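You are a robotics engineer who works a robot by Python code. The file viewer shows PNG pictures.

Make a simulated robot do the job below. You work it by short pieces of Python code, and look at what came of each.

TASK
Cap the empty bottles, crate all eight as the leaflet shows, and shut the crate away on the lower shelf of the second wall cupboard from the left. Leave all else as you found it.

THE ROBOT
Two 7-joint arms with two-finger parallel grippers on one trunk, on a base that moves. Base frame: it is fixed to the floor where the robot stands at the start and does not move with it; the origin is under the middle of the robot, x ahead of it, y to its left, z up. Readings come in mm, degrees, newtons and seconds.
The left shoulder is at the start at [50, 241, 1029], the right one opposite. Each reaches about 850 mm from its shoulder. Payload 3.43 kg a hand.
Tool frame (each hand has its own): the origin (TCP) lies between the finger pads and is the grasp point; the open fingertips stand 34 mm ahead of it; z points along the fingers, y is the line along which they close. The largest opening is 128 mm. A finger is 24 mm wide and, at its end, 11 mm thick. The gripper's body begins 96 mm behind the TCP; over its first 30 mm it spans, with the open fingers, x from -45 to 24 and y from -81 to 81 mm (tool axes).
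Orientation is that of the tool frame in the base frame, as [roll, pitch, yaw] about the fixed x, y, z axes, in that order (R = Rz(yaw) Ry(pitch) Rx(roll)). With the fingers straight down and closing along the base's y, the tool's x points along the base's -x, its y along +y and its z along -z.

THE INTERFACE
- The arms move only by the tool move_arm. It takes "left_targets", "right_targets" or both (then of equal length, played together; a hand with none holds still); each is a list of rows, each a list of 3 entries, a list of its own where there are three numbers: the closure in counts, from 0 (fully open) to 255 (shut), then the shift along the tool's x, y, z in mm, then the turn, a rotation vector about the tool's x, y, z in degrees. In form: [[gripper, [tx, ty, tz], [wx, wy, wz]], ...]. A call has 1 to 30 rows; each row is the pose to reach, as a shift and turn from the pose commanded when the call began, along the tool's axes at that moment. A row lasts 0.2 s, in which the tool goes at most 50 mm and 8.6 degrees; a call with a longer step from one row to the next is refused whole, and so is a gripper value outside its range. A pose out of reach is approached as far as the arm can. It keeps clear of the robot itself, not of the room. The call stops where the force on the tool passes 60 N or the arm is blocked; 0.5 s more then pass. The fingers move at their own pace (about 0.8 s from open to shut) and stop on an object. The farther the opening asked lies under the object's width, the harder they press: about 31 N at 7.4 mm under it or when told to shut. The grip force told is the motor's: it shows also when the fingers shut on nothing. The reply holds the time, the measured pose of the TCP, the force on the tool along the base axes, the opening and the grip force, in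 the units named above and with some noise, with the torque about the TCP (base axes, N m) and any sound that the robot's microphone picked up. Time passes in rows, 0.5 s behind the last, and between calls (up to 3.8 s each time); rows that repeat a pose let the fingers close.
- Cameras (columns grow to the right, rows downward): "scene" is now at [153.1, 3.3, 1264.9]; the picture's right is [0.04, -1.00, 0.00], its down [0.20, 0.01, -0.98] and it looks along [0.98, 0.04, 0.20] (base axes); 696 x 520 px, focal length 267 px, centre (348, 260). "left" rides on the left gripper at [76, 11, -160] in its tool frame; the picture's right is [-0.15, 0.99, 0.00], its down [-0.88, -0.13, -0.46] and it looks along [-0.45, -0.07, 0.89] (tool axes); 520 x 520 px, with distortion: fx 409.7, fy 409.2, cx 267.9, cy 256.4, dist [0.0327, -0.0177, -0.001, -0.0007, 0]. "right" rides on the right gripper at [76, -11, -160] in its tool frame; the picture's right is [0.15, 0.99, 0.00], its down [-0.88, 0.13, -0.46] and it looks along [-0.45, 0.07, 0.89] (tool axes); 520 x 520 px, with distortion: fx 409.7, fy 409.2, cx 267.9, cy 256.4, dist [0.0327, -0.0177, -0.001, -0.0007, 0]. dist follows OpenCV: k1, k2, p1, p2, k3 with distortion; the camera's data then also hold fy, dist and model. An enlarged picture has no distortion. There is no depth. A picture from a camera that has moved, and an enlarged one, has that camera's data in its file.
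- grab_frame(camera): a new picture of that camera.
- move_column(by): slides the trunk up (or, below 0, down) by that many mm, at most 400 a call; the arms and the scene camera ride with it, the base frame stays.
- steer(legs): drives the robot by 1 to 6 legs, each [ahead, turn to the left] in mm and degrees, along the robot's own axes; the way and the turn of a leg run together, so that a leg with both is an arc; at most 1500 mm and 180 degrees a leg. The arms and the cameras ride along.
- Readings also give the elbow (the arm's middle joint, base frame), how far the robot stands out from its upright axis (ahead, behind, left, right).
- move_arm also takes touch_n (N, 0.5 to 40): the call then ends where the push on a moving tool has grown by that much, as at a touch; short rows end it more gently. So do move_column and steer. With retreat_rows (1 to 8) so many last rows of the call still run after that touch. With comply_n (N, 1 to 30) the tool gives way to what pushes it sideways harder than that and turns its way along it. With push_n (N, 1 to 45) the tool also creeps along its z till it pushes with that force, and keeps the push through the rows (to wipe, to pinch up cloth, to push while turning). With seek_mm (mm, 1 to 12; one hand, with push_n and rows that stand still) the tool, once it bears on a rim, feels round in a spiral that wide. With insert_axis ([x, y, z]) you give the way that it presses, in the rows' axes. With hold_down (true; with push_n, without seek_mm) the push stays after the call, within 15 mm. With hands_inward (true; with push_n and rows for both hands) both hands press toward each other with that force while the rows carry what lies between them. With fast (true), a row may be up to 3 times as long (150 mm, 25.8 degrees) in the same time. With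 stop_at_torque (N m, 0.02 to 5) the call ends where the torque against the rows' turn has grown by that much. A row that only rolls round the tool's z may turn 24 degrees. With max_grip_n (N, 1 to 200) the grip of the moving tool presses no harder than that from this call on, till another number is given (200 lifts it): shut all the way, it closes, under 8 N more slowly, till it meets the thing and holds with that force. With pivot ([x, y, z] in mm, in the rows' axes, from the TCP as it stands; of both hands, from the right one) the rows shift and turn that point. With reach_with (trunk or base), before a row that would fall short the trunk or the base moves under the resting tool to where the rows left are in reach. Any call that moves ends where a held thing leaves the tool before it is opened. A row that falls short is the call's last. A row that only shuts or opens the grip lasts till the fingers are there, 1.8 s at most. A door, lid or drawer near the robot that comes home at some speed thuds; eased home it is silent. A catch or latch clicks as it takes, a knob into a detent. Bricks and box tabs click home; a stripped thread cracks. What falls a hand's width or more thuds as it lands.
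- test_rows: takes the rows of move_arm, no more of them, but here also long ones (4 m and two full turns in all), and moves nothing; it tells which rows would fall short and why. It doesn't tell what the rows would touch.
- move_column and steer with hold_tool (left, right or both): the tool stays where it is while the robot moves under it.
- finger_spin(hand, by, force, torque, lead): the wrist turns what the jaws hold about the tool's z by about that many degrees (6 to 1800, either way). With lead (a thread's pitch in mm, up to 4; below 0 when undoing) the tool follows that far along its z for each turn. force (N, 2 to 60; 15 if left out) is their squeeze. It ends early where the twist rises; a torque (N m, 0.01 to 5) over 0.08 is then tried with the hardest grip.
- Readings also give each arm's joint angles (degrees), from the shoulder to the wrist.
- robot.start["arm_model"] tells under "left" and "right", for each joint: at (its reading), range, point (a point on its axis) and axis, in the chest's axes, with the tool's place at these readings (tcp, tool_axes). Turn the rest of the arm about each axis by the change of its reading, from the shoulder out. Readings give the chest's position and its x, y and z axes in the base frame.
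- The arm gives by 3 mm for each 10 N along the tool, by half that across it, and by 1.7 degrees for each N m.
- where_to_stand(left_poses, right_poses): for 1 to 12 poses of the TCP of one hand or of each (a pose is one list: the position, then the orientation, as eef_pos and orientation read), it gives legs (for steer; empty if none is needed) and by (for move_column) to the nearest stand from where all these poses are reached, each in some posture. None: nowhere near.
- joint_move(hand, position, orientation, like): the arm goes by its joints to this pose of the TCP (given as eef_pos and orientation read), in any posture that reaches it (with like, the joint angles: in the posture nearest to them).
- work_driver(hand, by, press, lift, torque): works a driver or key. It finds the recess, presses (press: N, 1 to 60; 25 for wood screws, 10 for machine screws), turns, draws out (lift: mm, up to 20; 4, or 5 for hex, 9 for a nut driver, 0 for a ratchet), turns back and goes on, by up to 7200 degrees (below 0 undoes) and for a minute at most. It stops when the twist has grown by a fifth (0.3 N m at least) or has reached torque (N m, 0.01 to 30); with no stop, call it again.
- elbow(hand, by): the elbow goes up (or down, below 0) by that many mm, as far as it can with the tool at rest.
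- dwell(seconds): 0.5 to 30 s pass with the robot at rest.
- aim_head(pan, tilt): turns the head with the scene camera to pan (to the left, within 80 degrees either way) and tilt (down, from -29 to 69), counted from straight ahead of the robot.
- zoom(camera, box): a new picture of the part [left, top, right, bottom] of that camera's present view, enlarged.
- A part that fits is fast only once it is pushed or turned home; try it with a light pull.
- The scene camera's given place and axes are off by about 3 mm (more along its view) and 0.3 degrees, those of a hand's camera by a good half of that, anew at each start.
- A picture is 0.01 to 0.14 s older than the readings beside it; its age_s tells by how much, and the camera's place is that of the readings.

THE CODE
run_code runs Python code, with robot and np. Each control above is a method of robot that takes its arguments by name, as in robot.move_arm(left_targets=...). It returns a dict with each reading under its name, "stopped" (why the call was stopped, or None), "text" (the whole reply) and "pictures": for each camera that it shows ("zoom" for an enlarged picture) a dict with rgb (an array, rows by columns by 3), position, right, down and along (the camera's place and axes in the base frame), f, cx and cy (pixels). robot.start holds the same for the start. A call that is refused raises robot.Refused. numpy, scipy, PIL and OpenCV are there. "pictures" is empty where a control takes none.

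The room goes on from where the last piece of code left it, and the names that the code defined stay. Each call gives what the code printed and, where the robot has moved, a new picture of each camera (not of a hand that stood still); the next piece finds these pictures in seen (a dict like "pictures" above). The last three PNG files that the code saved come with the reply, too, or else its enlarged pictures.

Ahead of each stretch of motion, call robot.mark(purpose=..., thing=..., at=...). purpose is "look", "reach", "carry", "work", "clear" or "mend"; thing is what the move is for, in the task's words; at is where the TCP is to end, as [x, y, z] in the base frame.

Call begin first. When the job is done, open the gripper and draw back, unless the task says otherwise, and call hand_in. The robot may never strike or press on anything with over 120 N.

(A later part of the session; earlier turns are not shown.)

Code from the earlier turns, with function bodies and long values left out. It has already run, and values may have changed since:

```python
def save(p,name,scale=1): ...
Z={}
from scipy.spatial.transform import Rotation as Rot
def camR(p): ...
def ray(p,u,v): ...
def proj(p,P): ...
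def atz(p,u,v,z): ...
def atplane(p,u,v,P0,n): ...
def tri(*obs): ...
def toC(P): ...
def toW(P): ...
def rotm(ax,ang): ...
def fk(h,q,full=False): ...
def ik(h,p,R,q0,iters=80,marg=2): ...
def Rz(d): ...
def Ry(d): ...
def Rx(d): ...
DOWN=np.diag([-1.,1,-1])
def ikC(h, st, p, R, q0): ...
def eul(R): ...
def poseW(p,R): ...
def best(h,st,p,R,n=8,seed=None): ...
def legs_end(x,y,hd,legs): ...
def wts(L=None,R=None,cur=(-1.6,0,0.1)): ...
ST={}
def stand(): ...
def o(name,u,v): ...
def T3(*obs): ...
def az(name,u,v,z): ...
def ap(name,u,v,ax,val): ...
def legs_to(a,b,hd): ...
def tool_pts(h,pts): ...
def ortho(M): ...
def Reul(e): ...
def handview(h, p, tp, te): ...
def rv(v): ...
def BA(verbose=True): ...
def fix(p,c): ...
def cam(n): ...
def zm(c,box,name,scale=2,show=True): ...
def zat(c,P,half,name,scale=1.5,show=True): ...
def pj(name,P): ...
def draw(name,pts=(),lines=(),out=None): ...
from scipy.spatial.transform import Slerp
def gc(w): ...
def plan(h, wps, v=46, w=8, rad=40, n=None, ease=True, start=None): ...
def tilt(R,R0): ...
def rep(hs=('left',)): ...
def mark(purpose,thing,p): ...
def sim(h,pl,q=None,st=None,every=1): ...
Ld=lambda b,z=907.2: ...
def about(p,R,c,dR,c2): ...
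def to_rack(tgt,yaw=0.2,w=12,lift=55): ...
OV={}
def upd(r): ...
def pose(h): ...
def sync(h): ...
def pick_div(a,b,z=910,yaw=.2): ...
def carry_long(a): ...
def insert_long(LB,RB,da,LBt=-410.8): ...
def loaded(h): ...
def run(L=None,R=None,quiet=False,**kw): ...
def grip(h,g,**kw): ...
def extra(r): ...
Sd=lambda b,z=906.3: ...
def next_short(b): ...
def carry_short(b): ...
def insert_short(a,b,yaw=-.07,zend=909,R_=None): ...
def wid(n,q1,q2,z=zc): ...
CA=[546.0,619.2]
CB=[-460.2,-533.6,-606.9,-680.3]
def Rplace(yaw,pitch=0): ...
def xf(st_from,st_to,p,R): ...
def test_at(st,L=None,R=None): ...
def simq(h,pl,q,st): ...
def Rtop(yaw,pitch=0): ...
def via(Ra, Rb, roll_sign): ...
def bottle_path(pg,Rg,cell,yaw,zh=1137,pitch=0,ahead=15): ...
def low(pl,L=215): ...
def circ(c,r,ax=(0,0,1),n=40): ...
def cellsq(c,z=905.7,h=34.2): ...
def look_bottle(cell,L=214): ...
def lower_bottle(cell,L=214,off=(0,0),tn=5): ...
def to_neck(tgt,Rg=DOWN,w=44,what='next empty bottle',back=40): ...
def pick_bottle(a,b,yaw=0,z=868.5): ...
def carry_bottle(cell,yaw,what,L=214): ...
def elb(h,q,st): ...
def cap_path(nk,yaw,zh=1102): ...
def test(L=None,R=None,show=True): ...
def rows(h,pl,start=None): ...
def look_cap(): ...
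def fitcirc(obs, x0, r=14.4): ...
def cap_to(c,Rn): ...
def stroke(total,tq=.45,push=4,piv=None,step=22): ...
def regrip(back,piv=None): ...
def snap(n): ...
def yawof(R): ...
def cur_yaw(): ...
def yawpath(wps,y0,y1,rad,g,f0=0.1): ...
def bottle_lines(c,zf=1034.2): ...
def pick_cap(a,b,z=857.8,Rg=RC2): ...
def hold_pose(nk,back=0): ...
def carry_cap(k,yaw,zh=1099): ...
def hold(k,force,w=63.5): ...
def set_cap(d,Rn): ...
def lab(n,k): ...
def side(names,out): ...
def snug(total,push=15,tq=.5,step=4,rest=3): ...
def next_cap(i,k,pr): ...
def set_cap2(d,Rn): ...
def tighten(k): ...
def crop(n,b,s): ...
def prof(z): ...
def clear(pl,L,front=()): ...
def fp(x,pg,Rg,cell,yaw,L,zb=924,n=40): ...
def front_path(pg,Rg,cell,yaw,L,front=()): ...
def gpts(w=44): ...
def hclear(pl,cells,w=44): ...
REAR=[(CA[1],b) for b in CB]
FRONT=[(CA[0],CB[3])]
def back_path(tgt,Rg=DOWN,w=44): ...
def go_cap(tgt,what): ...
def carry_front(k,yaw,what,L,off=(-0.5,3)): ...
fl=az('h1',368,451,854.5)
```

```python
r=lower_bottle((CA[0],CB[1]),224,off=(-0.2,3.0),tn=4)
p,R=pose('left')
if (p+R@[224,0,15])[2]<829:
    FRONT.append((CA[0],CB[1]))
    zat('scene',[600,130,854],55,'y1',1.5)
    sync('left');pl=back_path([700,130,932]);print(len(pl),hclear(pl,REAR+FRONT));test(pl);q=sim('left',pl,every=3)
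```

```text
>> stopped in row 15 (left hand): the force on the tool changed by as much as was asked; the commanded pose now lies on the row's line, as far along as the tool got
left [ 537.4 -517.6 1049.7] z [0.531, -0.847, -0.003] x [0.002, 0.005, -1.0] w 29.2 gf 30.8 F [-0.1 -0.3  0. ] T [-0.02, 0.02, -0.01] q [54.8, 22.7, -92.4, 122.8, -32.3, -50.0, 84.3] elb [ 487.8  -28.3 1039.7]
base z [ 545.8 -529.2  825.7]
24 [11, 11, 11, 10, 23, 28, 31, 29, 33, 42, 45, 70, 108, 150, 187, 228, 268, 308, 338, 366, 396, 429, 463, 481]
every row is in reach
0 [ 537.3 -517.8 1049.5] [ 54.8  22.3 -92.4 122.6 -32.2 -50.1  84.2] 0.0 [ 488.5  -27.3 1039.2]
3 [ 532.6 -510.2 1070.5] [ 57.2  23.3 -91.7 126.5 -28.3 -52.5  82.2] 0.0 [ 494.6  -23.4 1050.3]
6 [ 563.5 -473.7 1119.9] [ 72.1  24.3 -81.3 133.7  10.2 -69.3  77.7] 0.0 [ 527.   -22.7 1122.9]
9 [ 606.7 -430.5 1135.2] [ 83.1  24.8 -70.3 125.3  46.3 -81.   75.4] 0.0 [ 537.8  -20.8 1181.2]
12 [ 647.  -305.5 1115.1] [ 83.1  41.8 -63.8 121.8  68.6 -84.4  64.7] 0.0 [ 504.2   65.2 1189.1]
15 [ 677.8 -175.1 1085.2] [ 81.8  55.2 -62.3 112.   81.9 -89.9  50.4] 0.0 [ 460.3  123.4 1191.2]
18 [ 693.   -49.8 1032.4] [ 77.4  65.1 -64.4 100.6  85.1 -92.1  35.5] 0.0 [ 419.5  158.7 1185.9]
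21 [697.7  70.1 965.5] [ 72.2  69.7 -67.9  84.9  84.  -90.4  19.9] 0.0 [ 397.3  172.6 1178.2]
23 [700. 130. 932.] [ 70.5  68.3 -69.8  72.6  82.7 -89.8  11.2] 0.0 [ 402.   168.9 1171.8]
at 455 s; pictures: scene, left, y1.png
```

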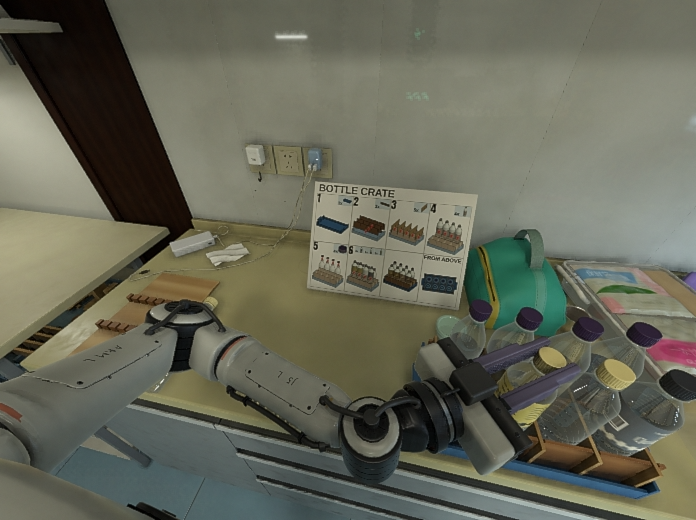

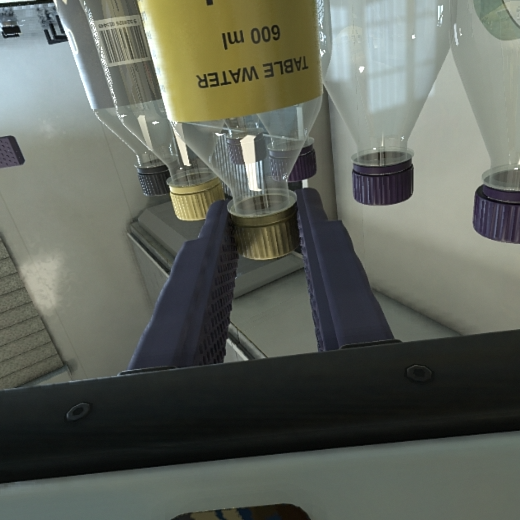

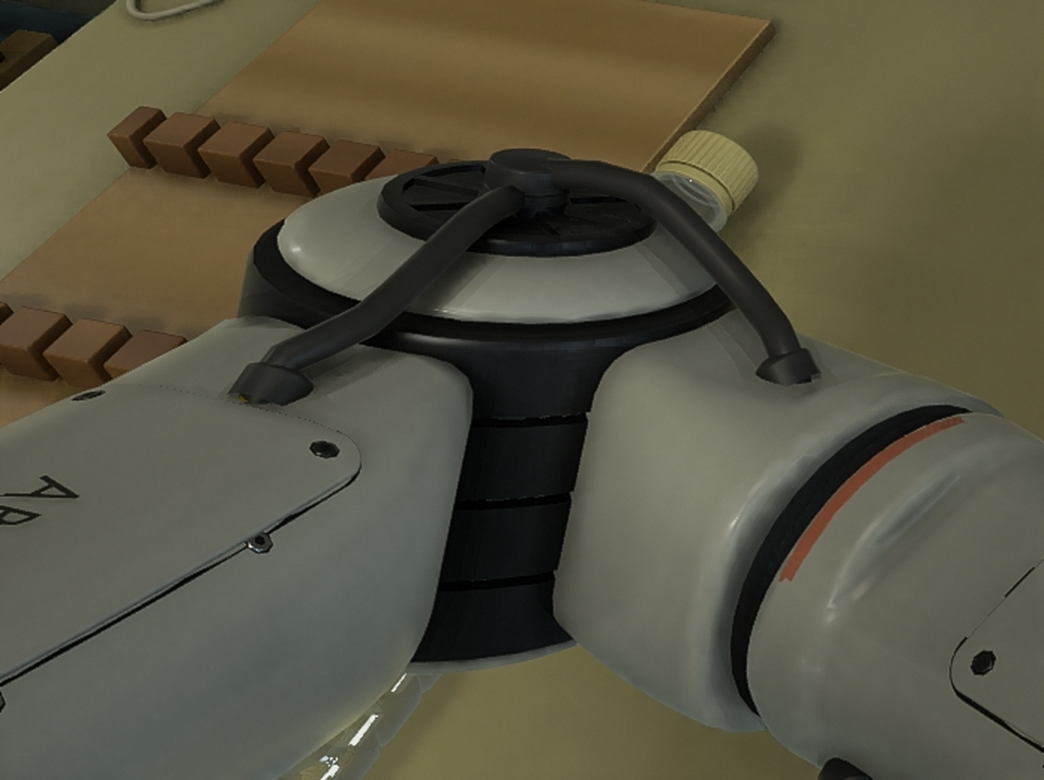

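```python
print(az('y1',710,172,854.5))
pg=np.array([700.,130,869]);back=pl
for yaw in (-68,-60,-25):
    pl2,e,Rp=front_path(pg,DOWN,(CA[0]-.5,CB[0]+3),yaw,224,FRONT);print(yaw,len(pl2),clear(pl2,224,FRONT),hclear(pl2+[(e-[0,0,97],Rp,0)],REAR+FRONT,30))
    Q,E=simq('left',pl2,np.array([70,68,-70,72,82,-89,11.]),stand());print(E,Q.min(0),Q.max(0))
    test(back[3::3]+pl2+plan('left',[(e-[0,0,97],Rp)],start=(e,Rp)))
```

```text
[697.5 126.8 854.5]
[0.06, 0.05, 0.25, 0.79, 0.58, 0.58, 0.5, 0.96, -0.02] 64.7
-68 23 [(525, None, 844, 476), (525, None, 883, 476), (515, None, 895, 479), (502, None, 901, 482), (487, None, 906, 485), (472, None, 912, 489), (455, None, 916, 493), (437, None, 921, 497), (413, None, 926, 501), (375, None, 928, 507), (329, None, 928, 510), (283, None, 928, 513), (237, None, 927, 516), (192, None, 927, 518), (146, None, 926, 520), (102, None, 925, 523), (59, None, 924, 526), (42, 20, 926, 529), (36, 23, 929, 531), (32, 26, 932, 532), (30, 28, 934, 534), (18, 26, 932, 540), (9, 18, 924, 546)] [480, 481, 480, 478, 478, 477, 463, 445, 424, 389, 346, 304, 262, 218, 176, 135, 99, 88, 86, 87, 92, 88, 77, 27]
0.1681824655263405 [ 51.9  40.  -87.7  71.2   8.3 -88.4  -8.2] [ 83.7 110.  -62.2 140.8 126.3 -10.7  58.8]
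every row is in reach
[0.1, 0.17, 0.19, 0.79, 0.5, 0.35, 0.58, 0.95, 0.04] 961.8
-60 26 [(525, None, 843, 476), (525, None, 882, 476), (517, None, 897, 479), (507, None, 904, 483), (496, None, 910, 487), (483, None, 916, 492), (469, None, 921, 496), (451, None, 926, 502), (425, None, 930, 508), (380, None, 930, 514), (335, None, 929, 519), (291, None, 928, 523), (247, None, 926, 527), (202, None, 925, 530), (158, None, 923, 533), (114, None, 922, 535), (69, None, 920, 537), (40, None, 919, 537), (30, 15, 921, 536), (24, 18, 924, 537), (23, 19, 925, 536), (23, 22, 928, 537), (24, 26, 932, 537), (26, 28, 934, 537), (19, 26, 932, 538), (9, 18, 924, 546)] [480, 481, 483, 486, 490, 490, 477, 460, 437, 395, 353, 311, 270, 231, 193, 157, 125, 98, 83, 76, 75, 80, 85, 91, 88, 76, 26]
10.6011384987689 [ 63.8  38.1 -84.3  71.2 -11.1 -88.4  -9.3] [ 79.2 104.1 -61.6 142.  128.2 -25.4  80.2]
left hand would fall short: row 25, 26 (row 25: joint 4 at its end (1 is at the shoulder); short by 5.0 mm and 1.0 degrees; another posture of the arm reaches the last pose; with reach_with the robot looks for a place from which the rows are in reach)
[-0.02, 0.08, 0.25, 0.85, 0.45, 0.71, 0.46, 0.93, 0.04] 37.1
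-25 20 [(525, None, 843, 476), (525, None, 882, 476), (510, None, 899, 478), (487, None, 909, 482), (461, None, 916, 486), (432, None, 923, 491), (398, None, 928, 495), (358, None, 930, 500), (315, None, 931, 504), (272, None, 932, 508), (229, None, 932, 511), (185, None, 932, 515), (142, None, 932, 518), (101, None, 932, 522), (62, None, 933, 526), (36, 28, 934, 529), (29, 29, 935, 532), (26, 30, 936, 534), (19, 27, 933, 538), (9, 18, 924, 546)] [480, 481, 472, 459, 444, 429, 407, 372, 332, 291, 252, 210, 169, 130, 97, 82, 86, 95, 96, 78, 30]
0.12960944029075447 [  66.2  -12.1 -116.7   71.2    9.9 -113.    10.8] [122.3  92.8 -58.2 141.7  86.3 -63.6 138.5]
left hand would fall short: row 24, 25, 26, 27, 28, 29, 30 (row 24: the arm would meet the robot's body; short by 4.0 mm and 1.0 degrees; the last pose is in reach with the trunk moved by -50.0 mm; with reach_with the robot looks for a place from which the rows are in reach)
at 455 s; pictures: scene
```

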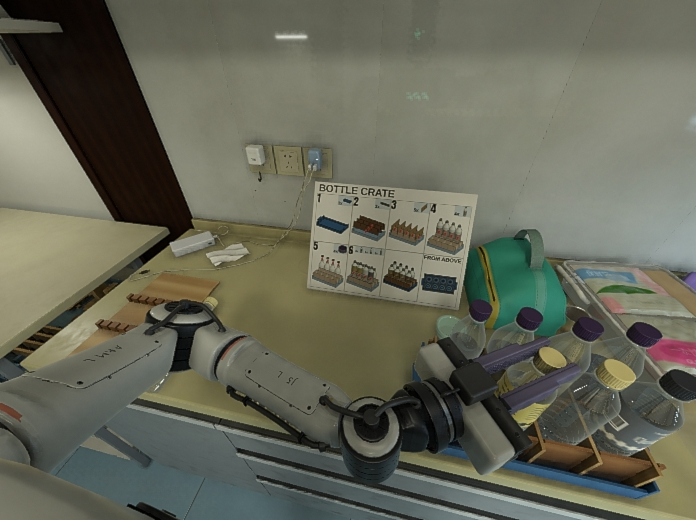

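```python
go_cap([699,128.5,932],'last yellow bottle')
```

```text
24 [11, 11, 11, 10, 23, 28, 31, 29, 33, 42, 45, 70, 108, 149, 187, 227, 267, 307, 337, 365, 395, 427, 462, 480]
every row is in reach
left [703.  129.2 933.2] z [-0.003, 0.0, -1.0] x [-1.0, 0.002, 0.003] w 44.5 gf 0.1 F [-0.1  0.7  0.2] T [0.02, 0.03, -0.02] q [70.9, 67.8, -69.7, 71.5, 82.7, -90.3, 10.6] elb [ 406.7  163.8 1165.4]
[703.  129.  932.7]
at 460 s; pictures: scene, left, h1.png
```

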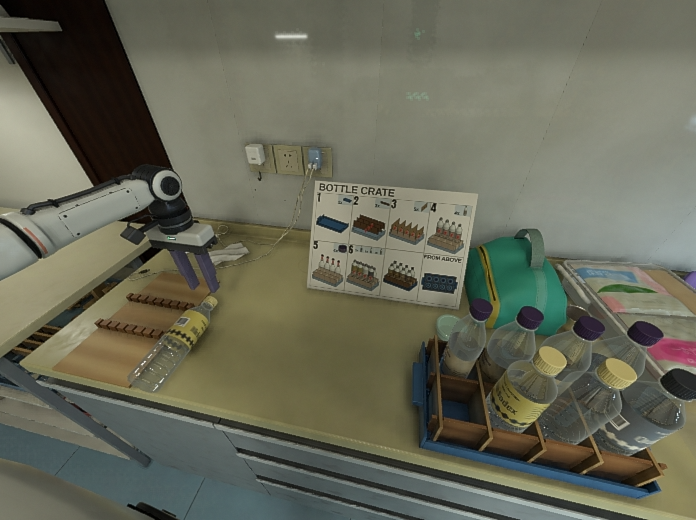

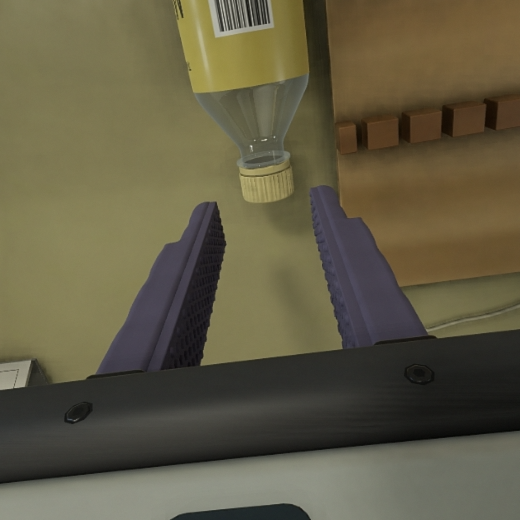

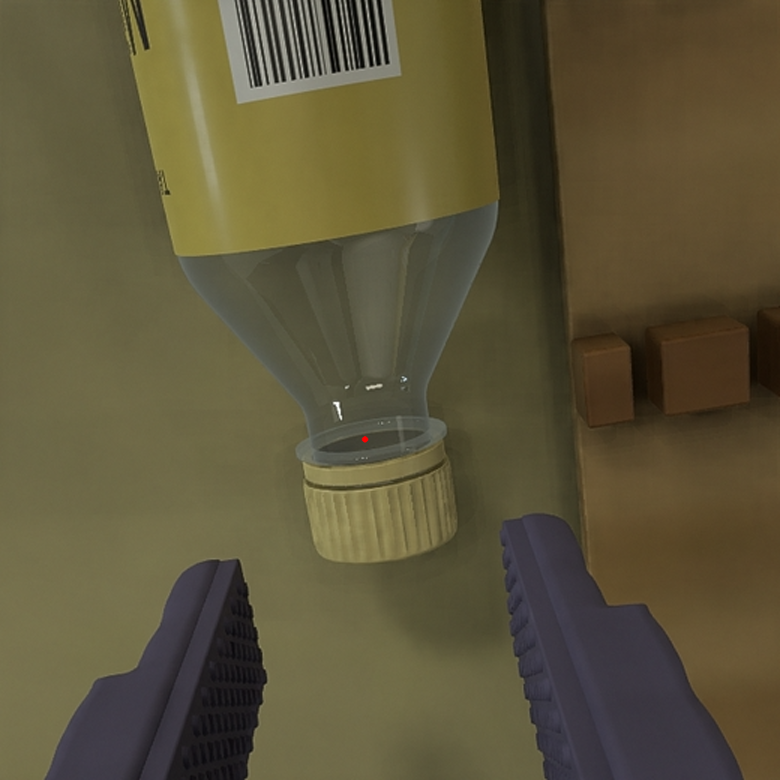

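```python
fl=az('h1',371.5,440.5,854.5);print(fl,az('h1',339,228,854.5),az('h1',301,12,854.5),az('h1',590,425,828))
if pick_bottle(fl[0]+14,fl[1]): carry_front(0,-70,'last yellow bottle',224,off=(0,3.2))
```

```text
[684.9 129.8 854.5] [644.4 129.9 854.5] [609.  129.1 854.5] [695.1 177.8 828. ]
left [697.2 130.3 869.1] z [0.005, 0.002, -1.0] x [-1.0, 0.002, -0.005] w 29.5 gf 31.0 F [0.2 0.  0.8] T [0.02, 0.03, 0.0] q [63.9, 67.0, -72.3, 70.4, 82.6, -80.4, 10.7] elb [ 399.6  164.9 1156.2]
[0.03, 0.05, 0.24, 0.85, 0.5, 0.82, 0.45, 0.92, -0.05] 21.7
20 [(526, None, 843, 473), (526, None, 883, 473), (511, None, 896, 477), (494, None, 902, 482), (475, None, 907, 486), (454, None, 912, 491), (433, None, 916, 495), (408, None, 919, 500), (376, None, 922, 504), (334, None, 924, 508), (290, None, 926, 510), (246, None, 927, 513), (202, None, 928, 515), (159, None, 929, 517), (117, None, 931, 520), (79, None, 932, 522), (48, 28, 934, 527), (34, 30, 936, 531), (19, 28, 934, 538), (8, 18, 924, 546)] [480, 481, 478, 474, 471, 462, 440, 417, 388, 349, 309, 269, 227, 188, 152, 123, 100, 95, 90, 77]
every row is in reach
left [ 540.4 -442.8 1149. ] z [0.34, -0.94, -0.005] x [-0.002, 0.005, -1.0] w 29.5 gf 31.5 F [0.  0.1 0.1] T [0.02, 0.02, -0.02] q [52.5, 41.4, -66.0, 136.2, 13.2, -29.3, 51.8] elb [ 460.    65.8 1065. ]
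[ 540.5 -443.  1148.3] [-0.002, 0.004, -1.0]
base [ 545.1 -456.2  924.3]
at 469 s; pictures: scene, left, bS.png, bR.png
```

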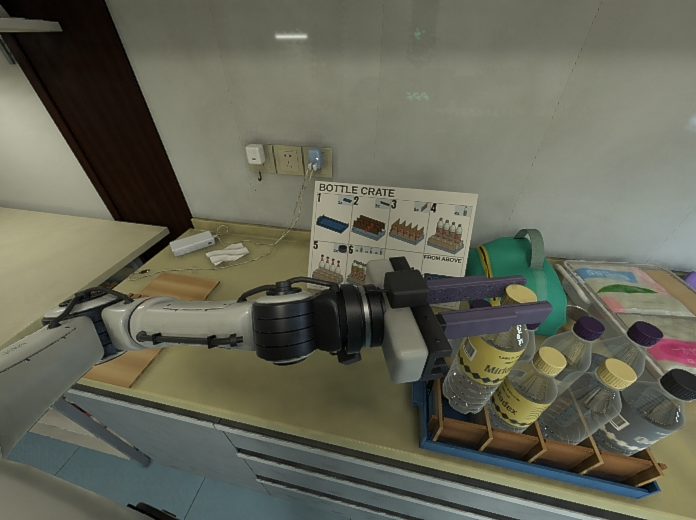

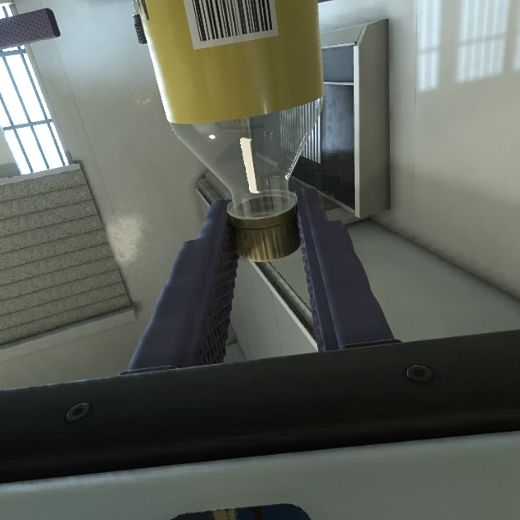

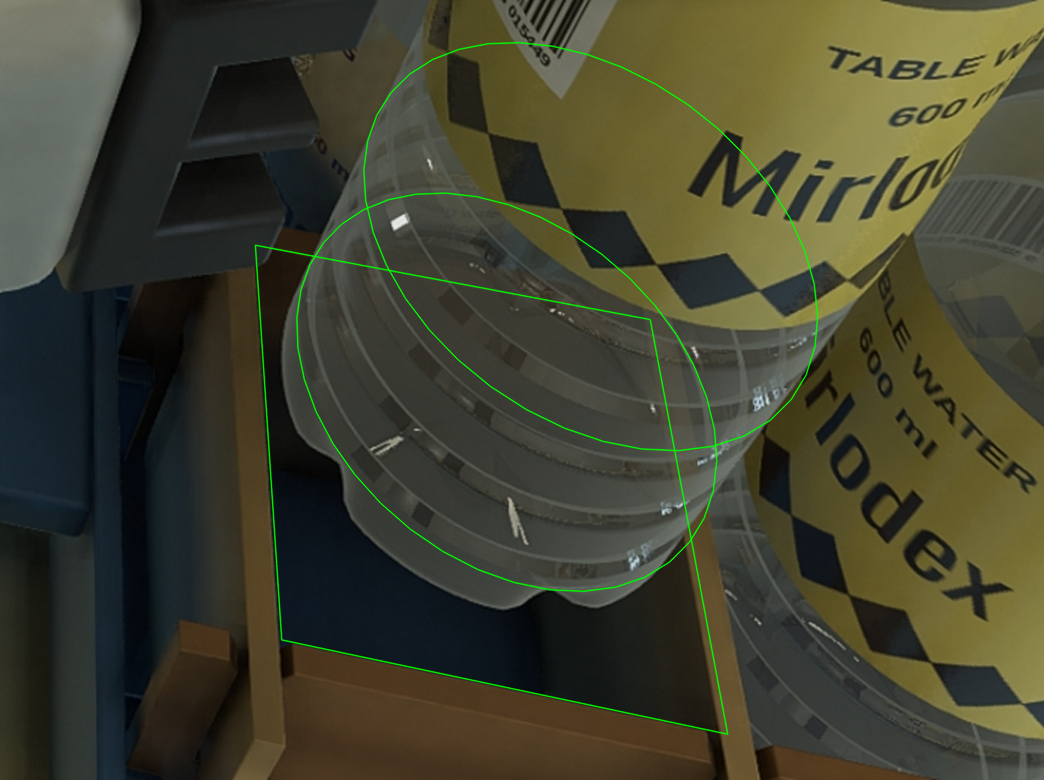

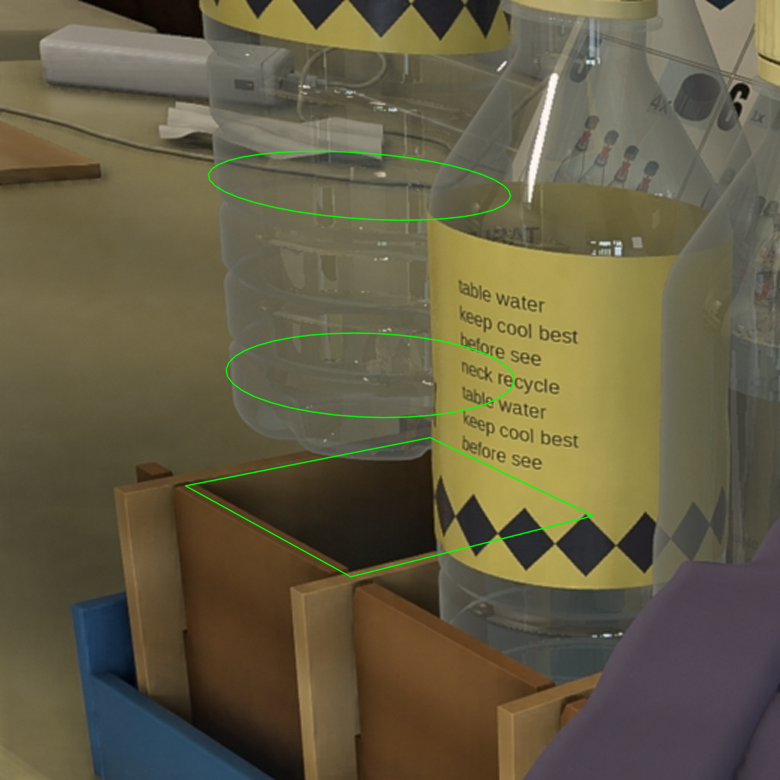

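```python
r=lower_bottle((CA[0],CB[0]),224,off=(-1.0,-0.2),tn=4)
```

```text
>> stopped in row 16 (left hand): the force on the tool changed by as much as was asked; the commanded pose now lies on the row's line, as far along as the tool got
left [ 540.9 -448.8 1048.9] z [0.339, -0.941, -0.002] x [-0.001, 0.001, -1.0] w 29.5 gf 30.8 F [-0.2 -1.1  0.7] T [0.02, -0.01, -0.01] q [34.0, 39.2, -65.7, 127.5, -0.9, -16.9, 47.4] elb [ 406.9   64.7 1003.9]
base z [ 545.7 -462.7  824.9]
at 474 s; pictures: scene, left
```

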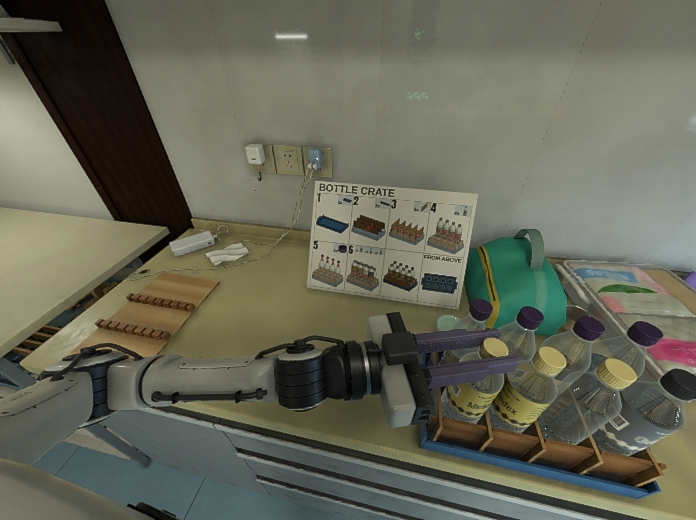

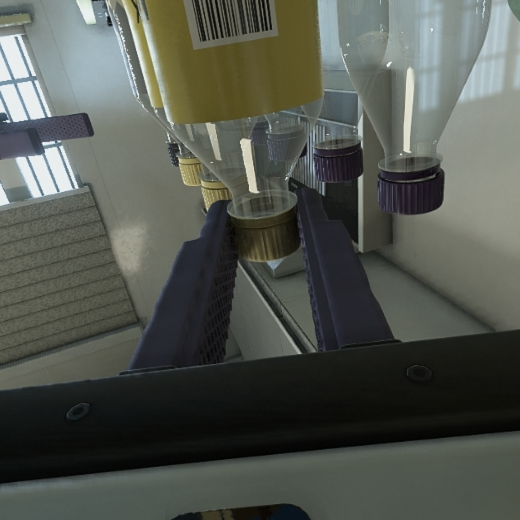

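```python
FRONT.append((CA[0],CB[0]))
mark('look','second wall cupboard',pose('left')[0])
r=upd(robot.aim_head(pan=8,tilt=-18));extra(r)
p=zm('scene',[0,0,696,520],'cb',2);print(toC(p['position']),stand(),ST['trunk travel left (down, up)'],ST['stands out'])
```

```text
[ 301.4 -333.1 1452.6] [ 151.7 -324.1   -8.2 1208.2] [-380.0, 21.0] [442.0, 280.0, 491.0, 643.0]
at 476 s; pictures: scene, left, cb.png
```

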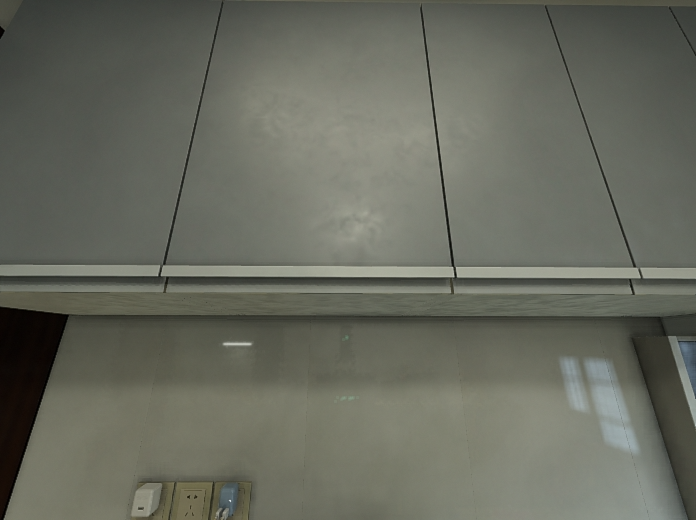

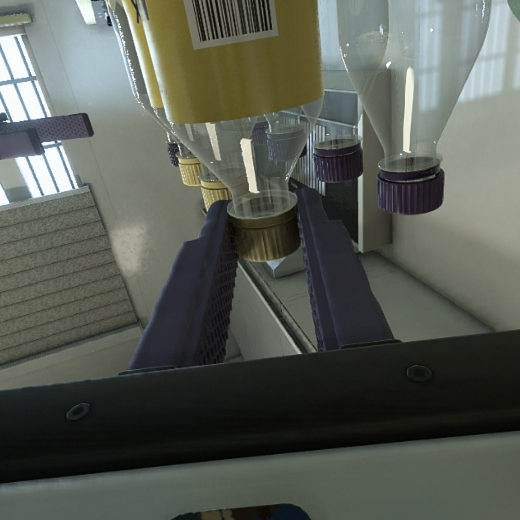

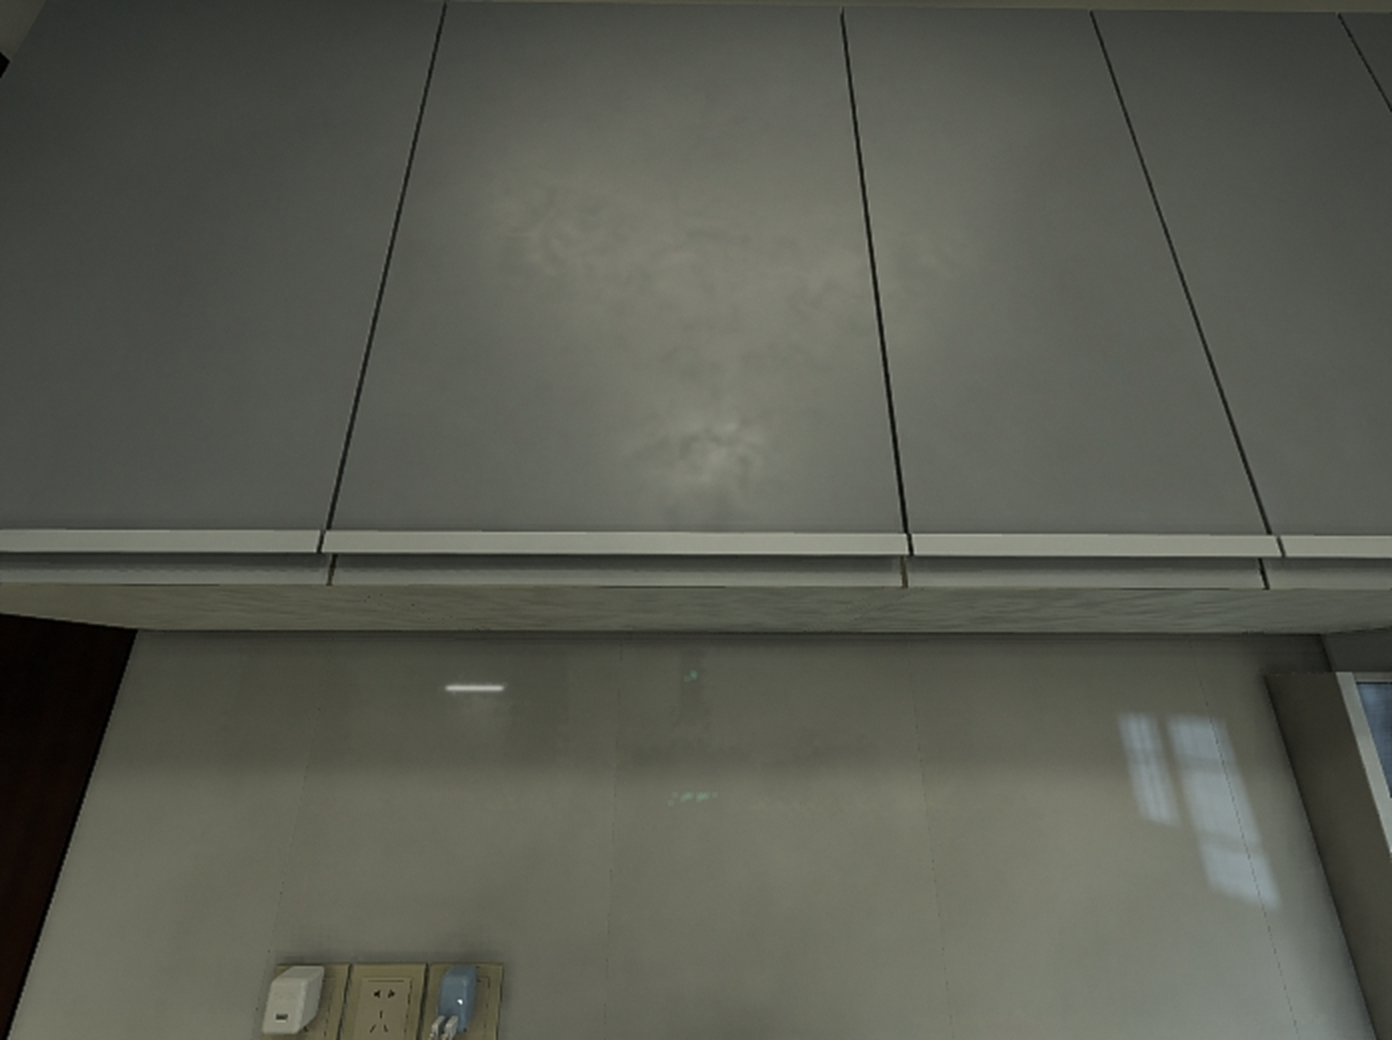

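```python
zm('scene',[125,245,205,320],'c1',1.5);zm('scene',[415,245,495,320],'c2',1.5);zm('scene',[595,245,675,320],'c3',1.5)
```

```text
at 476 s; pictures: c1.png, c2.png, c3.png
```

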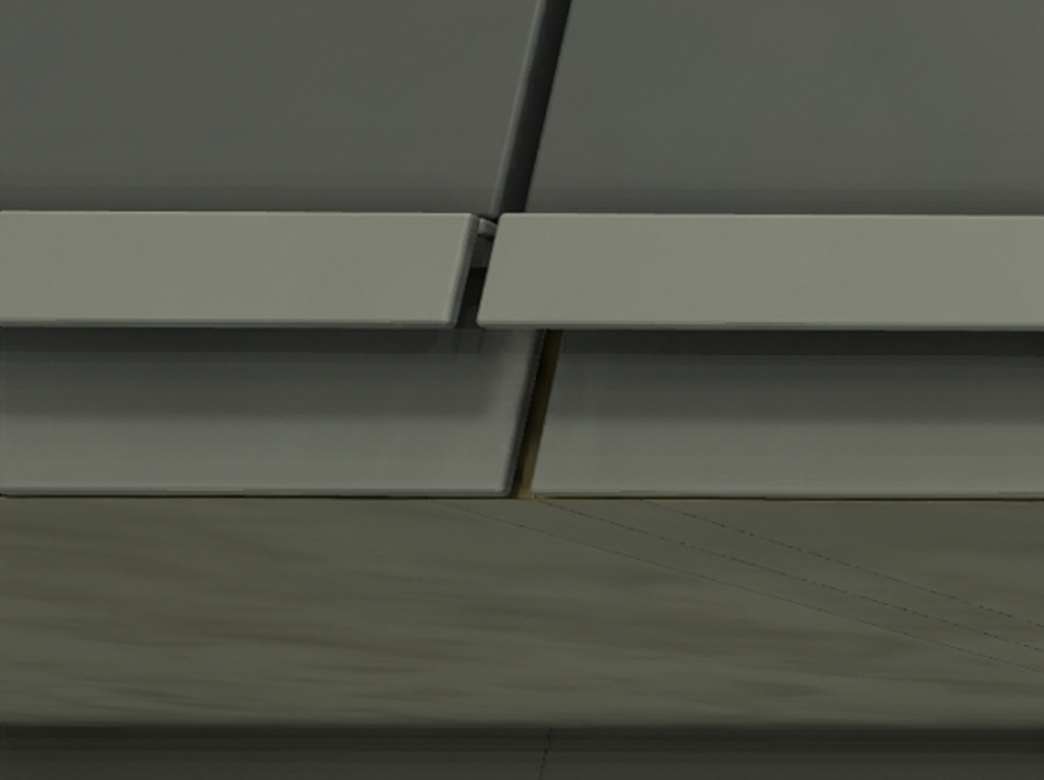

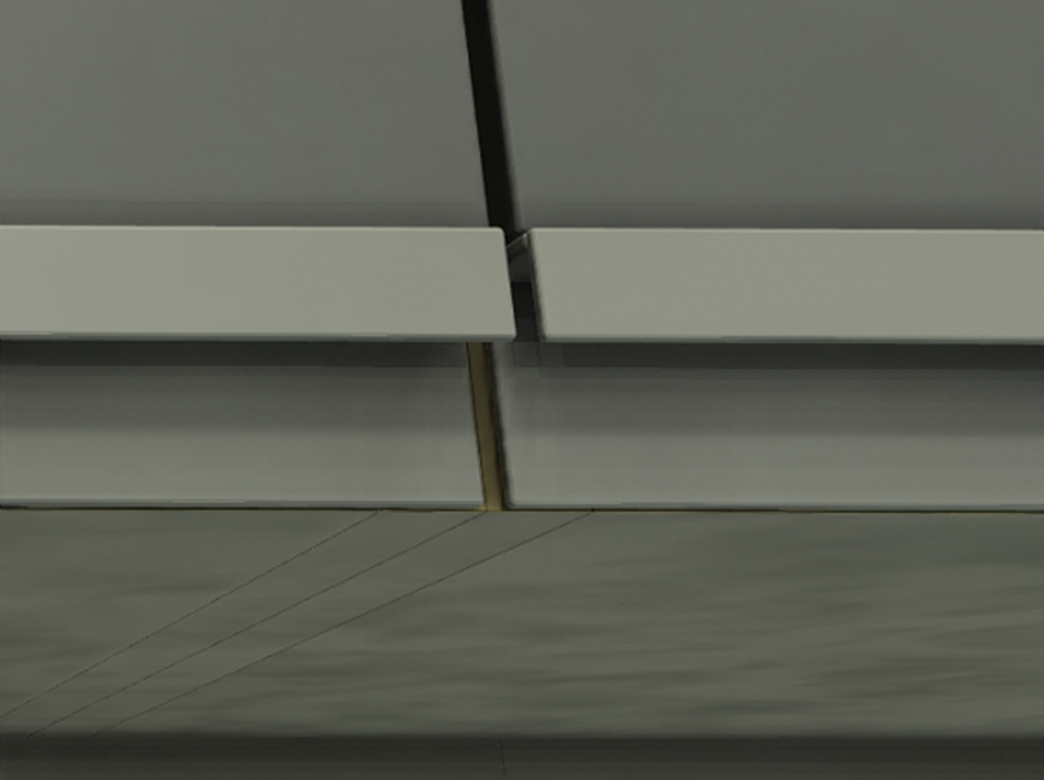

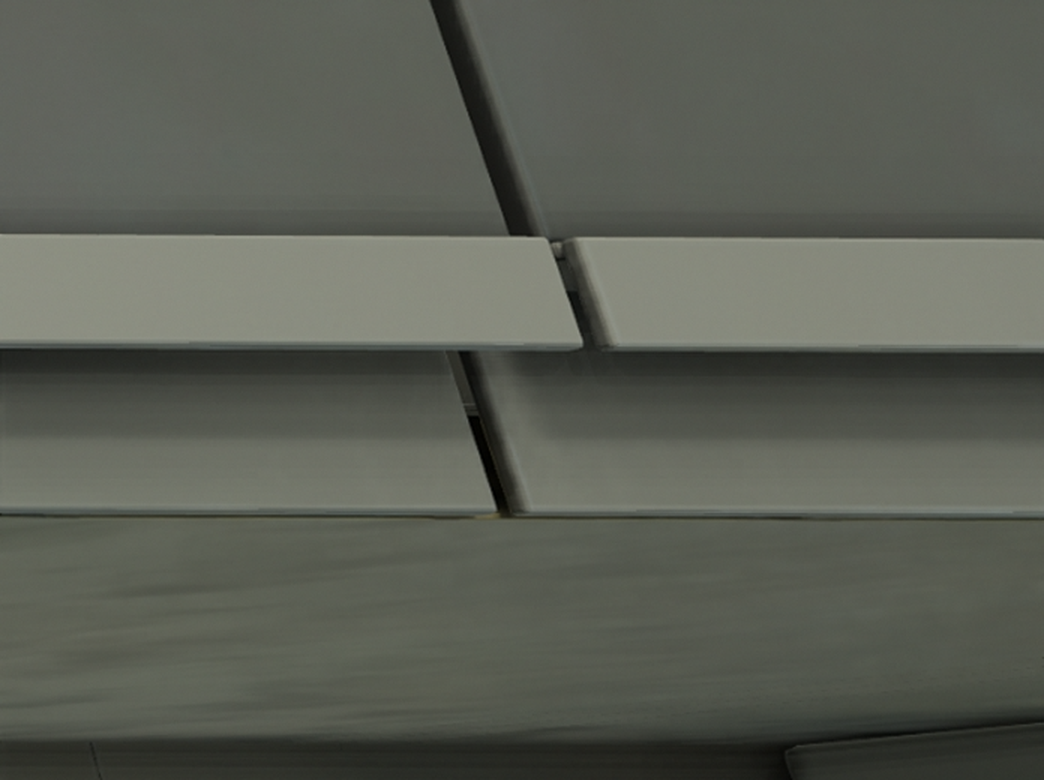

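```python
w0=ap('c2',300,738,0,1050);print('wall junction',w0,ap('c1',300,728,0,1050));zu=w0[2]
print('carcass front',az('c2',486,512,zu),az('c1',541,499,zu),az('c3',470,518,zu))
for n,u,v in(('c2',380,511),('c2',0,716),('c2',486,512),('c2',30,735),('c1',642,499),('c1',1043,625),('c1',541,499),('c1',1043,650)): print(n,az(n,u,v,zu))
for n,pts,bb in(('c3',[(498,514),(446,352),(583,346),(549,238),(511,236),(431,0)],None),('c1',[(535,495),(561,332),(478,326),(499,214),(526,212),(571,0)],None),('c2',[(485,506),(467,343),(516,338),(504,228),(489,226),(461,0)],None)):
    b=az(n,*pts[0],zu+2)[1];print(n,b,[ap(n,*q,1,b).round(1).tolist() for q in pts])
print(ap('cb',443,3,0,730),ap('cb',842,9,0,730))
print(list(Z))
```

```text
wall junction [1050.  -574.  1533.5] [1050.   226.1 1535.1]
carcass front [ 728.7 -503.1 1533.5] [ 722.3  -47.2 1533.5] [ 731.  -796.2 1533.5]
c2 [ 728.1 -486.3 1533.5]
c2 [1001.  -483.9 1533.5]
c2 [ 728.7 -503.1 1533.5]
c2 [1043.7 -500.7 1533.5]
c1 [ 722.2  -62.6 1533.5]
c1 [ 852.3  -63.  1533.5]
c1 [ 722.3  -47.2 1533.5]
c1 [ 887.8  -46.3 1533.5]
c3 -808.588915076163 [[738.2, -808.6, 1535.5], [737.9, -808.6, 1562.1], [718.0, -808.6, 1558.1], [717.5, -808.6, 1575.4], [722.7, -808.6, 1577.3], [722.5, -808.6, 1617.4]]
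c1 -41.25220826064191 [[729.5, -41.3, 1535.5], [727.5, -41.3, 1561.1], [708.9, -41.3, 1557.3], [708.1, -41.3, 1574.7], [713.8, -41.3, 1576.7], [713.3, -41.3, 1611.7]]
c2 -505.2570961275736 [[734.2, -505.3, 1535.5], [733.6, -505.3, 1561.8], [714.4, -505.3, 1557.8], [713.7, -505.3, 1575.2], [719.3, -505.3, 1577.2], [719.2, -505.3, 1615.3]]
[ 730.   -23.9 2258.9] [ 730.  -514.2 2252.8]
['a', 'b', 'c', 'd', 'e', 'rack1', 'bott1', 'tray1', 'r0a', 'l0a', 'rack2', 'tray2', 'l4a', 'l4b', 'r4a', 'tR', 'tL', 'lL', 'lR', 'fL2', 'fL1', 'fS', 'h1', 'eL', 'eR', 'h2', 'cr', 'sS', 'nb1', 'nb2', 'bS', 'bR', 'nS', 'nR', 'hc', 'hR', 't0R', 't0S', 't1R', 't1S', 't2R', 't2S', 'g1', 'g2', 'g4', 'd1', 'd2', 'k1aS', 'k1aR', 'k1bS', 'k1bR', 'k1cS', 'k1cR', 'k1dS', 'k1dR', 'k1eS', 'k1eR', 't0', 't1', 't2', 't3', 't4', 'g0', 'kaS', 'kaR', 'kbS', 'kbR', 'kcS', 'kcR', 'u0', 'u1', 'u2', 'hR2', 'hc2', 'lf', 'fc', 'y1', 'cb', 'c1', 'c2', 'c3']
at 476 s; pictures: none, as the robot has not moved
```

```python
RL=np.array([[0,0,1],[-1,0,0],[0,-1,0.]]);RR=np.array([[0,0,1],[1,0,0],[0,1,0.]])
print(np.linalg.det(RL),np.linalg.det(RR))
def bm(h,st,p,R):
    out=[]
    for s in ([20,20,-20,90,0,0,0],[60,40,-60,90,60,0,60],[60,40,-60,90,-60,0,-60]):
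        b=best(h,np.array(st,float),p,R,n=4,seed=np.array(s,float))
        if b: out.append(b)
    if not out: return None
    b=max(out,key=lambda x:x[0]);return round(b[0]),b[1].round().astype(int).tolist(),elb(h,b[1],np.array(st,float)).round().astype(int).tolist()
for st in ([115,-320,-8,1150],[115,-320,-20,1150],[100,-320,-8,1100],[115,-320,0,1150],[115,-320,-8,1208]):
    print(st,'pick',bm('left',st,[553,-392,864.5],RL),bm('right',st,[553,-748,864.5],RR))
for st in ([115,-320,-8,1229],[115,-320,0,1229],[152,-324,-8,1229]):
    print(st,'place',bm('left',st,[822,-97,1600],RL),bm('right',st,[822,-453,1600],RR))
    print(st,'front',bm('left',st,[580,-97,1600],RL),bm('right',st,[580,-453,1600],RR))
print(ST['left_joint angles'],ST['right_joint angles'])
```

```text
1.0 1.0
[115, -320, -8, 1150] pick (27, [14, 4, -74, 97, 105, 83, -7], [277, -94, 850]) (35, [53, 76, -109, 109, -74, -59, -123], [159, -869, 1090])
[115, -320, -20, 1150] pick (17, [-15, -6, -42, 104, 79, 59, -7], [166, -132, 850]) (42, [48, 63, -94, 102, -76, -44, -126], [99, -854, 1042])
[100, -320, -8, 1100] pick (21, [4, -2, -60, 104, 99, 69, -19], [208, -121, 792]) (28, [-19, 24, 15, 116, 73, -15, 45], [26, -683, 827])
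[115, -320, 0, 1150] pick (5, [52, -4, -115, 93, -34, -110, -164], [404, -119, 955]) (32, [30, 85, -92, 112, -76, -66, -120], [188, -868, 1108])
[115, -320, -8, 1208] pick (17, [30, 5, -96, 86, 121, 98, 11], [350, -102, 938]) (46, [38, 69, -98, 98, -80, -61, -119], [169, -856, 1103])
[115, -320, -8, 1229] place (49, [120, 34, -63, 65, 42, -65, 123], [445, 37, 1371]) (21, [127, -2, -76, 32, -127, 48, -53], [378, -570, 1417])
[115, -320, -8, 1229] front (19, [137, 50, -62, 106, 58, -96, 139], [365, 118, 1390]) (24, [131, 23, -62, 95, 51, -89, 148], [327, -700, 1429])
[115, -320, 0, 1229] place (44, [118, 21, -58, 54, 41, -60, 120], [422, 17, 1375]) (36, [132, 13, -91, 49, -123, 52, -42], [394, -613, 1432])
[115, -320, 0, 1229] front (25, [132, 44, -60, 103, 56, -90, 140], [335, 122, 1394]) (25, [145, 33, -78, 99, -120, 87, -26], [317, -714, 1453])
[152, -324, -8, 1229] place (42, [116, 36, -54, 74, 38, -73, 122], [484, 44, 1354]) (28, [124, 5, -70, 49, -136, 58, -47], [417, -613, 1410])
[152, -324, -8, 1229] front (5, [165, 55, -91, 109, -108, 87, -34], [321, 140, 1417]) (17, [153, 29, -85, 99, -112, 78, -21], [274, -719, 1480])
[34.0, 39.2, -65.7, 127.5, -0.9, -16.9, 47.4] [42.7, 109.8, -98.5, 104.6, 36.7, 69.2, -151.3]
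at 476 s; pictures: none, as the robot has not moved
```

```python
def Rup(yaw=0): return Rz(yaw)@np.array([[0,1,0],[-1,0,0],[0,0,1.]])   # fingers up, closing along a, camera on the right
print(Rup())
sync('left');sync('right');p,R=pose('left');pr,Rr=pose('right')
S1=np.array([112,-318.5,-8.2,1150])
def arc(hb,ang,r0=(715.5,-275),ha=730,z=1536):
    s=1 if hb<-275 else -1   # hinge right: door turns anticlockwise
    h=np.array([ha,hb,0]);return h+Rz(s*ang)@(np.array([r0[0],r0[1],z])-h),Rup(s*ang),0
q0=np.array(ST['left_joint angles'])
up=plan('left',[(p+[0,0,52]-22*R[:,2],R),([650,-330,1330],Slerp([0,1],Rot.from_matrix([R,Rup()]))(.6).as_matrix()),([715,-275,1490],Rup())],rad=[20,100])
print(len(up));q=sim('left',up,every=3);print(hclear(up,REAR+FRONT));test(up)
for hb in(-505,-44):
    A=[arc(hb,t) for t in np.arange(0,111,10)];print(hb);sim('left',A,q,S1,every=3)
    test_at(S1,up[::3]+A)
```

```text
[[ 0.  1.  0.]
 [-1.  0.  0.]
 [ 0.  0.  1.]]
14
0 [ 538.  -440.7 1069.8] [ 36.9  41.3 -65.7 130.7   1.7 -19.   48.3] 0.0 [ 415.1   74.2 1017.3]
3 [ 570.8 -396.8 1174.3] [ 34.6  44.5 -50.4 128.5   4.7  -0.8  55.3] 0.1 [ 405.8   91.2 1024.5]
6 [ 620.1 -355.2 1271.6] [ 33.7  33.5 -36.7 115.    8.8  19.7  57.7] 0.0 [417.2  44.  996.4]
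9 [ 666.  -316.4 1370.7] [ 42.   17.6 -28.6  98.7  14.   33.7  58.2] 0.0 [458.2 -39.4 998.1]
12 [ 708.1 -280.8 1473. ] [ 57.3   0.5 -20.4  77.3  19.4  46.8  57.2] 0.0 [ 503.4 -135.3 1056.6]
13 [ 715. -275. 1490.] [ 60.8  -2.1 -18.8  72.7  20.4  49.5  57. ] 0.0 [ 509.6 -150.  1073.5]
[13, 32, 67, 106, 134, 139, 141, 142, 152, 159, 177, 202, 206, 212]
every row is in reach
-505
0 [ 715.5 -275.  1536. ] [ 82.3  -4.7 -17.4  48.6  21.4  51.4  61. ] 0.1 [ 496.5 -162.1 1127.6]
3 [ 602.4 -313.1 1536. ] [ 67.4 -15.2 -12.9  81.4  12.   31.1  22.6] 0.1 [ 463.4 -212.  1053.3]
6 [ 523.6 -402.6 1536. ] [ 67.3 -21.  -27.6  84.4  34.4  32.6 -37.9] 0.0 [ 446.9 -244.1 1056.1]
9 [ 500.  -519.5 1536. ] [ 91.3 -21.  -58.1  59.5  73.9  62.6 -85.1] 0.1 [ 457.9 -253.  1166.9]
11 [ 518.8 -597.3 1536. ] [ 108.4  -21.   -83.8   46.   103.9   74.  -102.8] 52.5 [ 441.9 -253.4 1241.1]
left hand would fall short: row 16, 17 (row 16: the arm would meet the robot's body; short by 37.0 mm and 10.0 degrees; no clear posture reaches the last pose from here; it does with the tool turned by [23.0, 19.0, 0.0] degrees about the base axes; with reach_with the robot looks for a place from which the rows are in reach)
-44
0 [ 715.5 -275.  1536. ] [ 82.3  -4.7 -17.4  48.6  21.4  51.4  61. ] 0.1 [ 496.5 -162.1 1127.6]
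3 [ 601.9 -236.8 1536. ] [ 66.3  -0.1 -16.3  90.4  33.1  28.1  75.1] 0.1 [ 483.7 -134.5 1043.2]
6 [ 522.7 -146.9 1536. ] [ 59.    6.   -6.5 114.3  51.5  11.1  92.6] 0.1 [ 472.   -96.6 1007.9]
9 [ 499.   -29.5 1536. ] [ 55.   24.4   5.5 119.3  74.    9.5 121.4] 0.0 [ 454.    7. 1005.]
11 [ 517.9   48.6 1536. ] [ 50.1  48.    3.9 110.6  74.1  26.1 162. ] 0.0 [ 398.3  117.5 1032.9]
every row is in reach
at 476 s; pictures: scene
```

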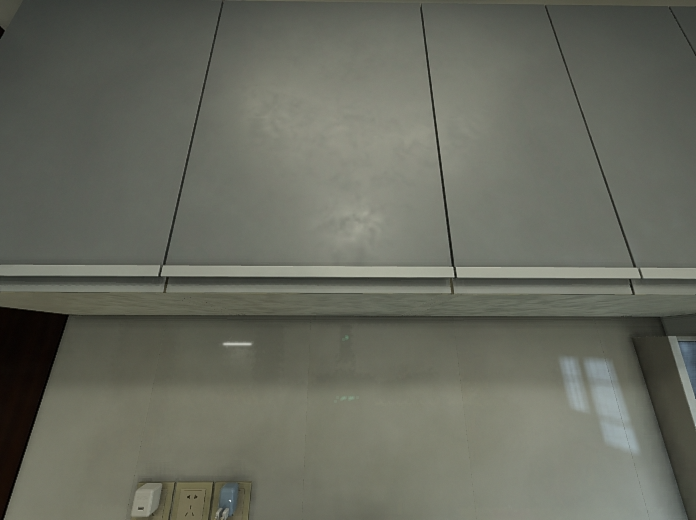

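```python
sync('left');p,R=pose('left');g=gc(44)
sl=Slerp([0,1],Rot.from_matrix([R,Rup()]))
pl=[(p,R,g)]*3+plan('left',[(p+[0,0,52]-22*R[:,2],R,g),([650,-330,1330],sl(.6).as_matrix(),gc(25)),([712,-275,1485],Rup(),gc(10))],rad=[20,100])
pl=pl[:3]+[(x,y,g if i<3 else c) for i,(x,y,c) in enumerate(pl[3:])]
print([round(c) for _,_,c in pl])
if test(pl):
    mark('reach','cupboard door lip',[715,-275,1536]);r=run(pl)
    if not r['stopped']:
        OV.clear();r=upd(robot.steer(legs=[[-40,0]],hold_tool='left'));extra(r)
        r=upd(robot.move_column(by=-58,hold_tool='left'));extra(r);rep(('left','right'));print(stand())
        p,R=sync('left');print(p)
        zat('scene',[715,-275,1545],60,'dS',1.5);zm('left',[130,60,400,330],'dL',2)
```

```text
[167, 167, 167, 167, 167, 167, 179, 185, 190, 195, 201, 206, 213, 219, 225, 232, 235]
every row is in reach
left [ 711.5 -273.1 1483.5] z [0.005, 0.003, 1.0] x [-0.0, -1.0, 0.003] w 14.6 gf 0.1 F [ 1.   0.1 -0.5] T [0.04, -0.01, -0.02] q [59.2, -1.6, -19.1, 74.8, 21.2, 49.1, 56.1] elb [ 507.8 -147.5 1067.6]
left [ 711.8 -273.8 1485.3] z [0.005, 0.003, 1.0] x [0.002, -1.0, 0.003] w 10.5 gf 0.1 F [ 0.2 -1.  -0.1] T [-0.03, 0.02, 0.03] q [73.5, -3.3, -18.5, 56.5, 21.6, 52.6, 59.4] elb [ 491.8 -154.6 1082.4]
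right [ 374.8 -785.   964.8] z [0.817, 0.576, -0.007] x [0.005, 0.005, 1.0] w 64.7 gf 0.1 F [-0.3 -0.4 -0.4] T [0.0, -0.05, -0.01] q [42.7, 109.7, -98.7, 104.5, 36.7, 69.3, -151.3] elb [  26.7 -848.7 1211. ]
[ 112.1 -318.9   -8.4 1151.3]
[ 711.8 -273.7 1485.1]
at 483 s; pictures: scene, right, left, dS.png, dL.png
```

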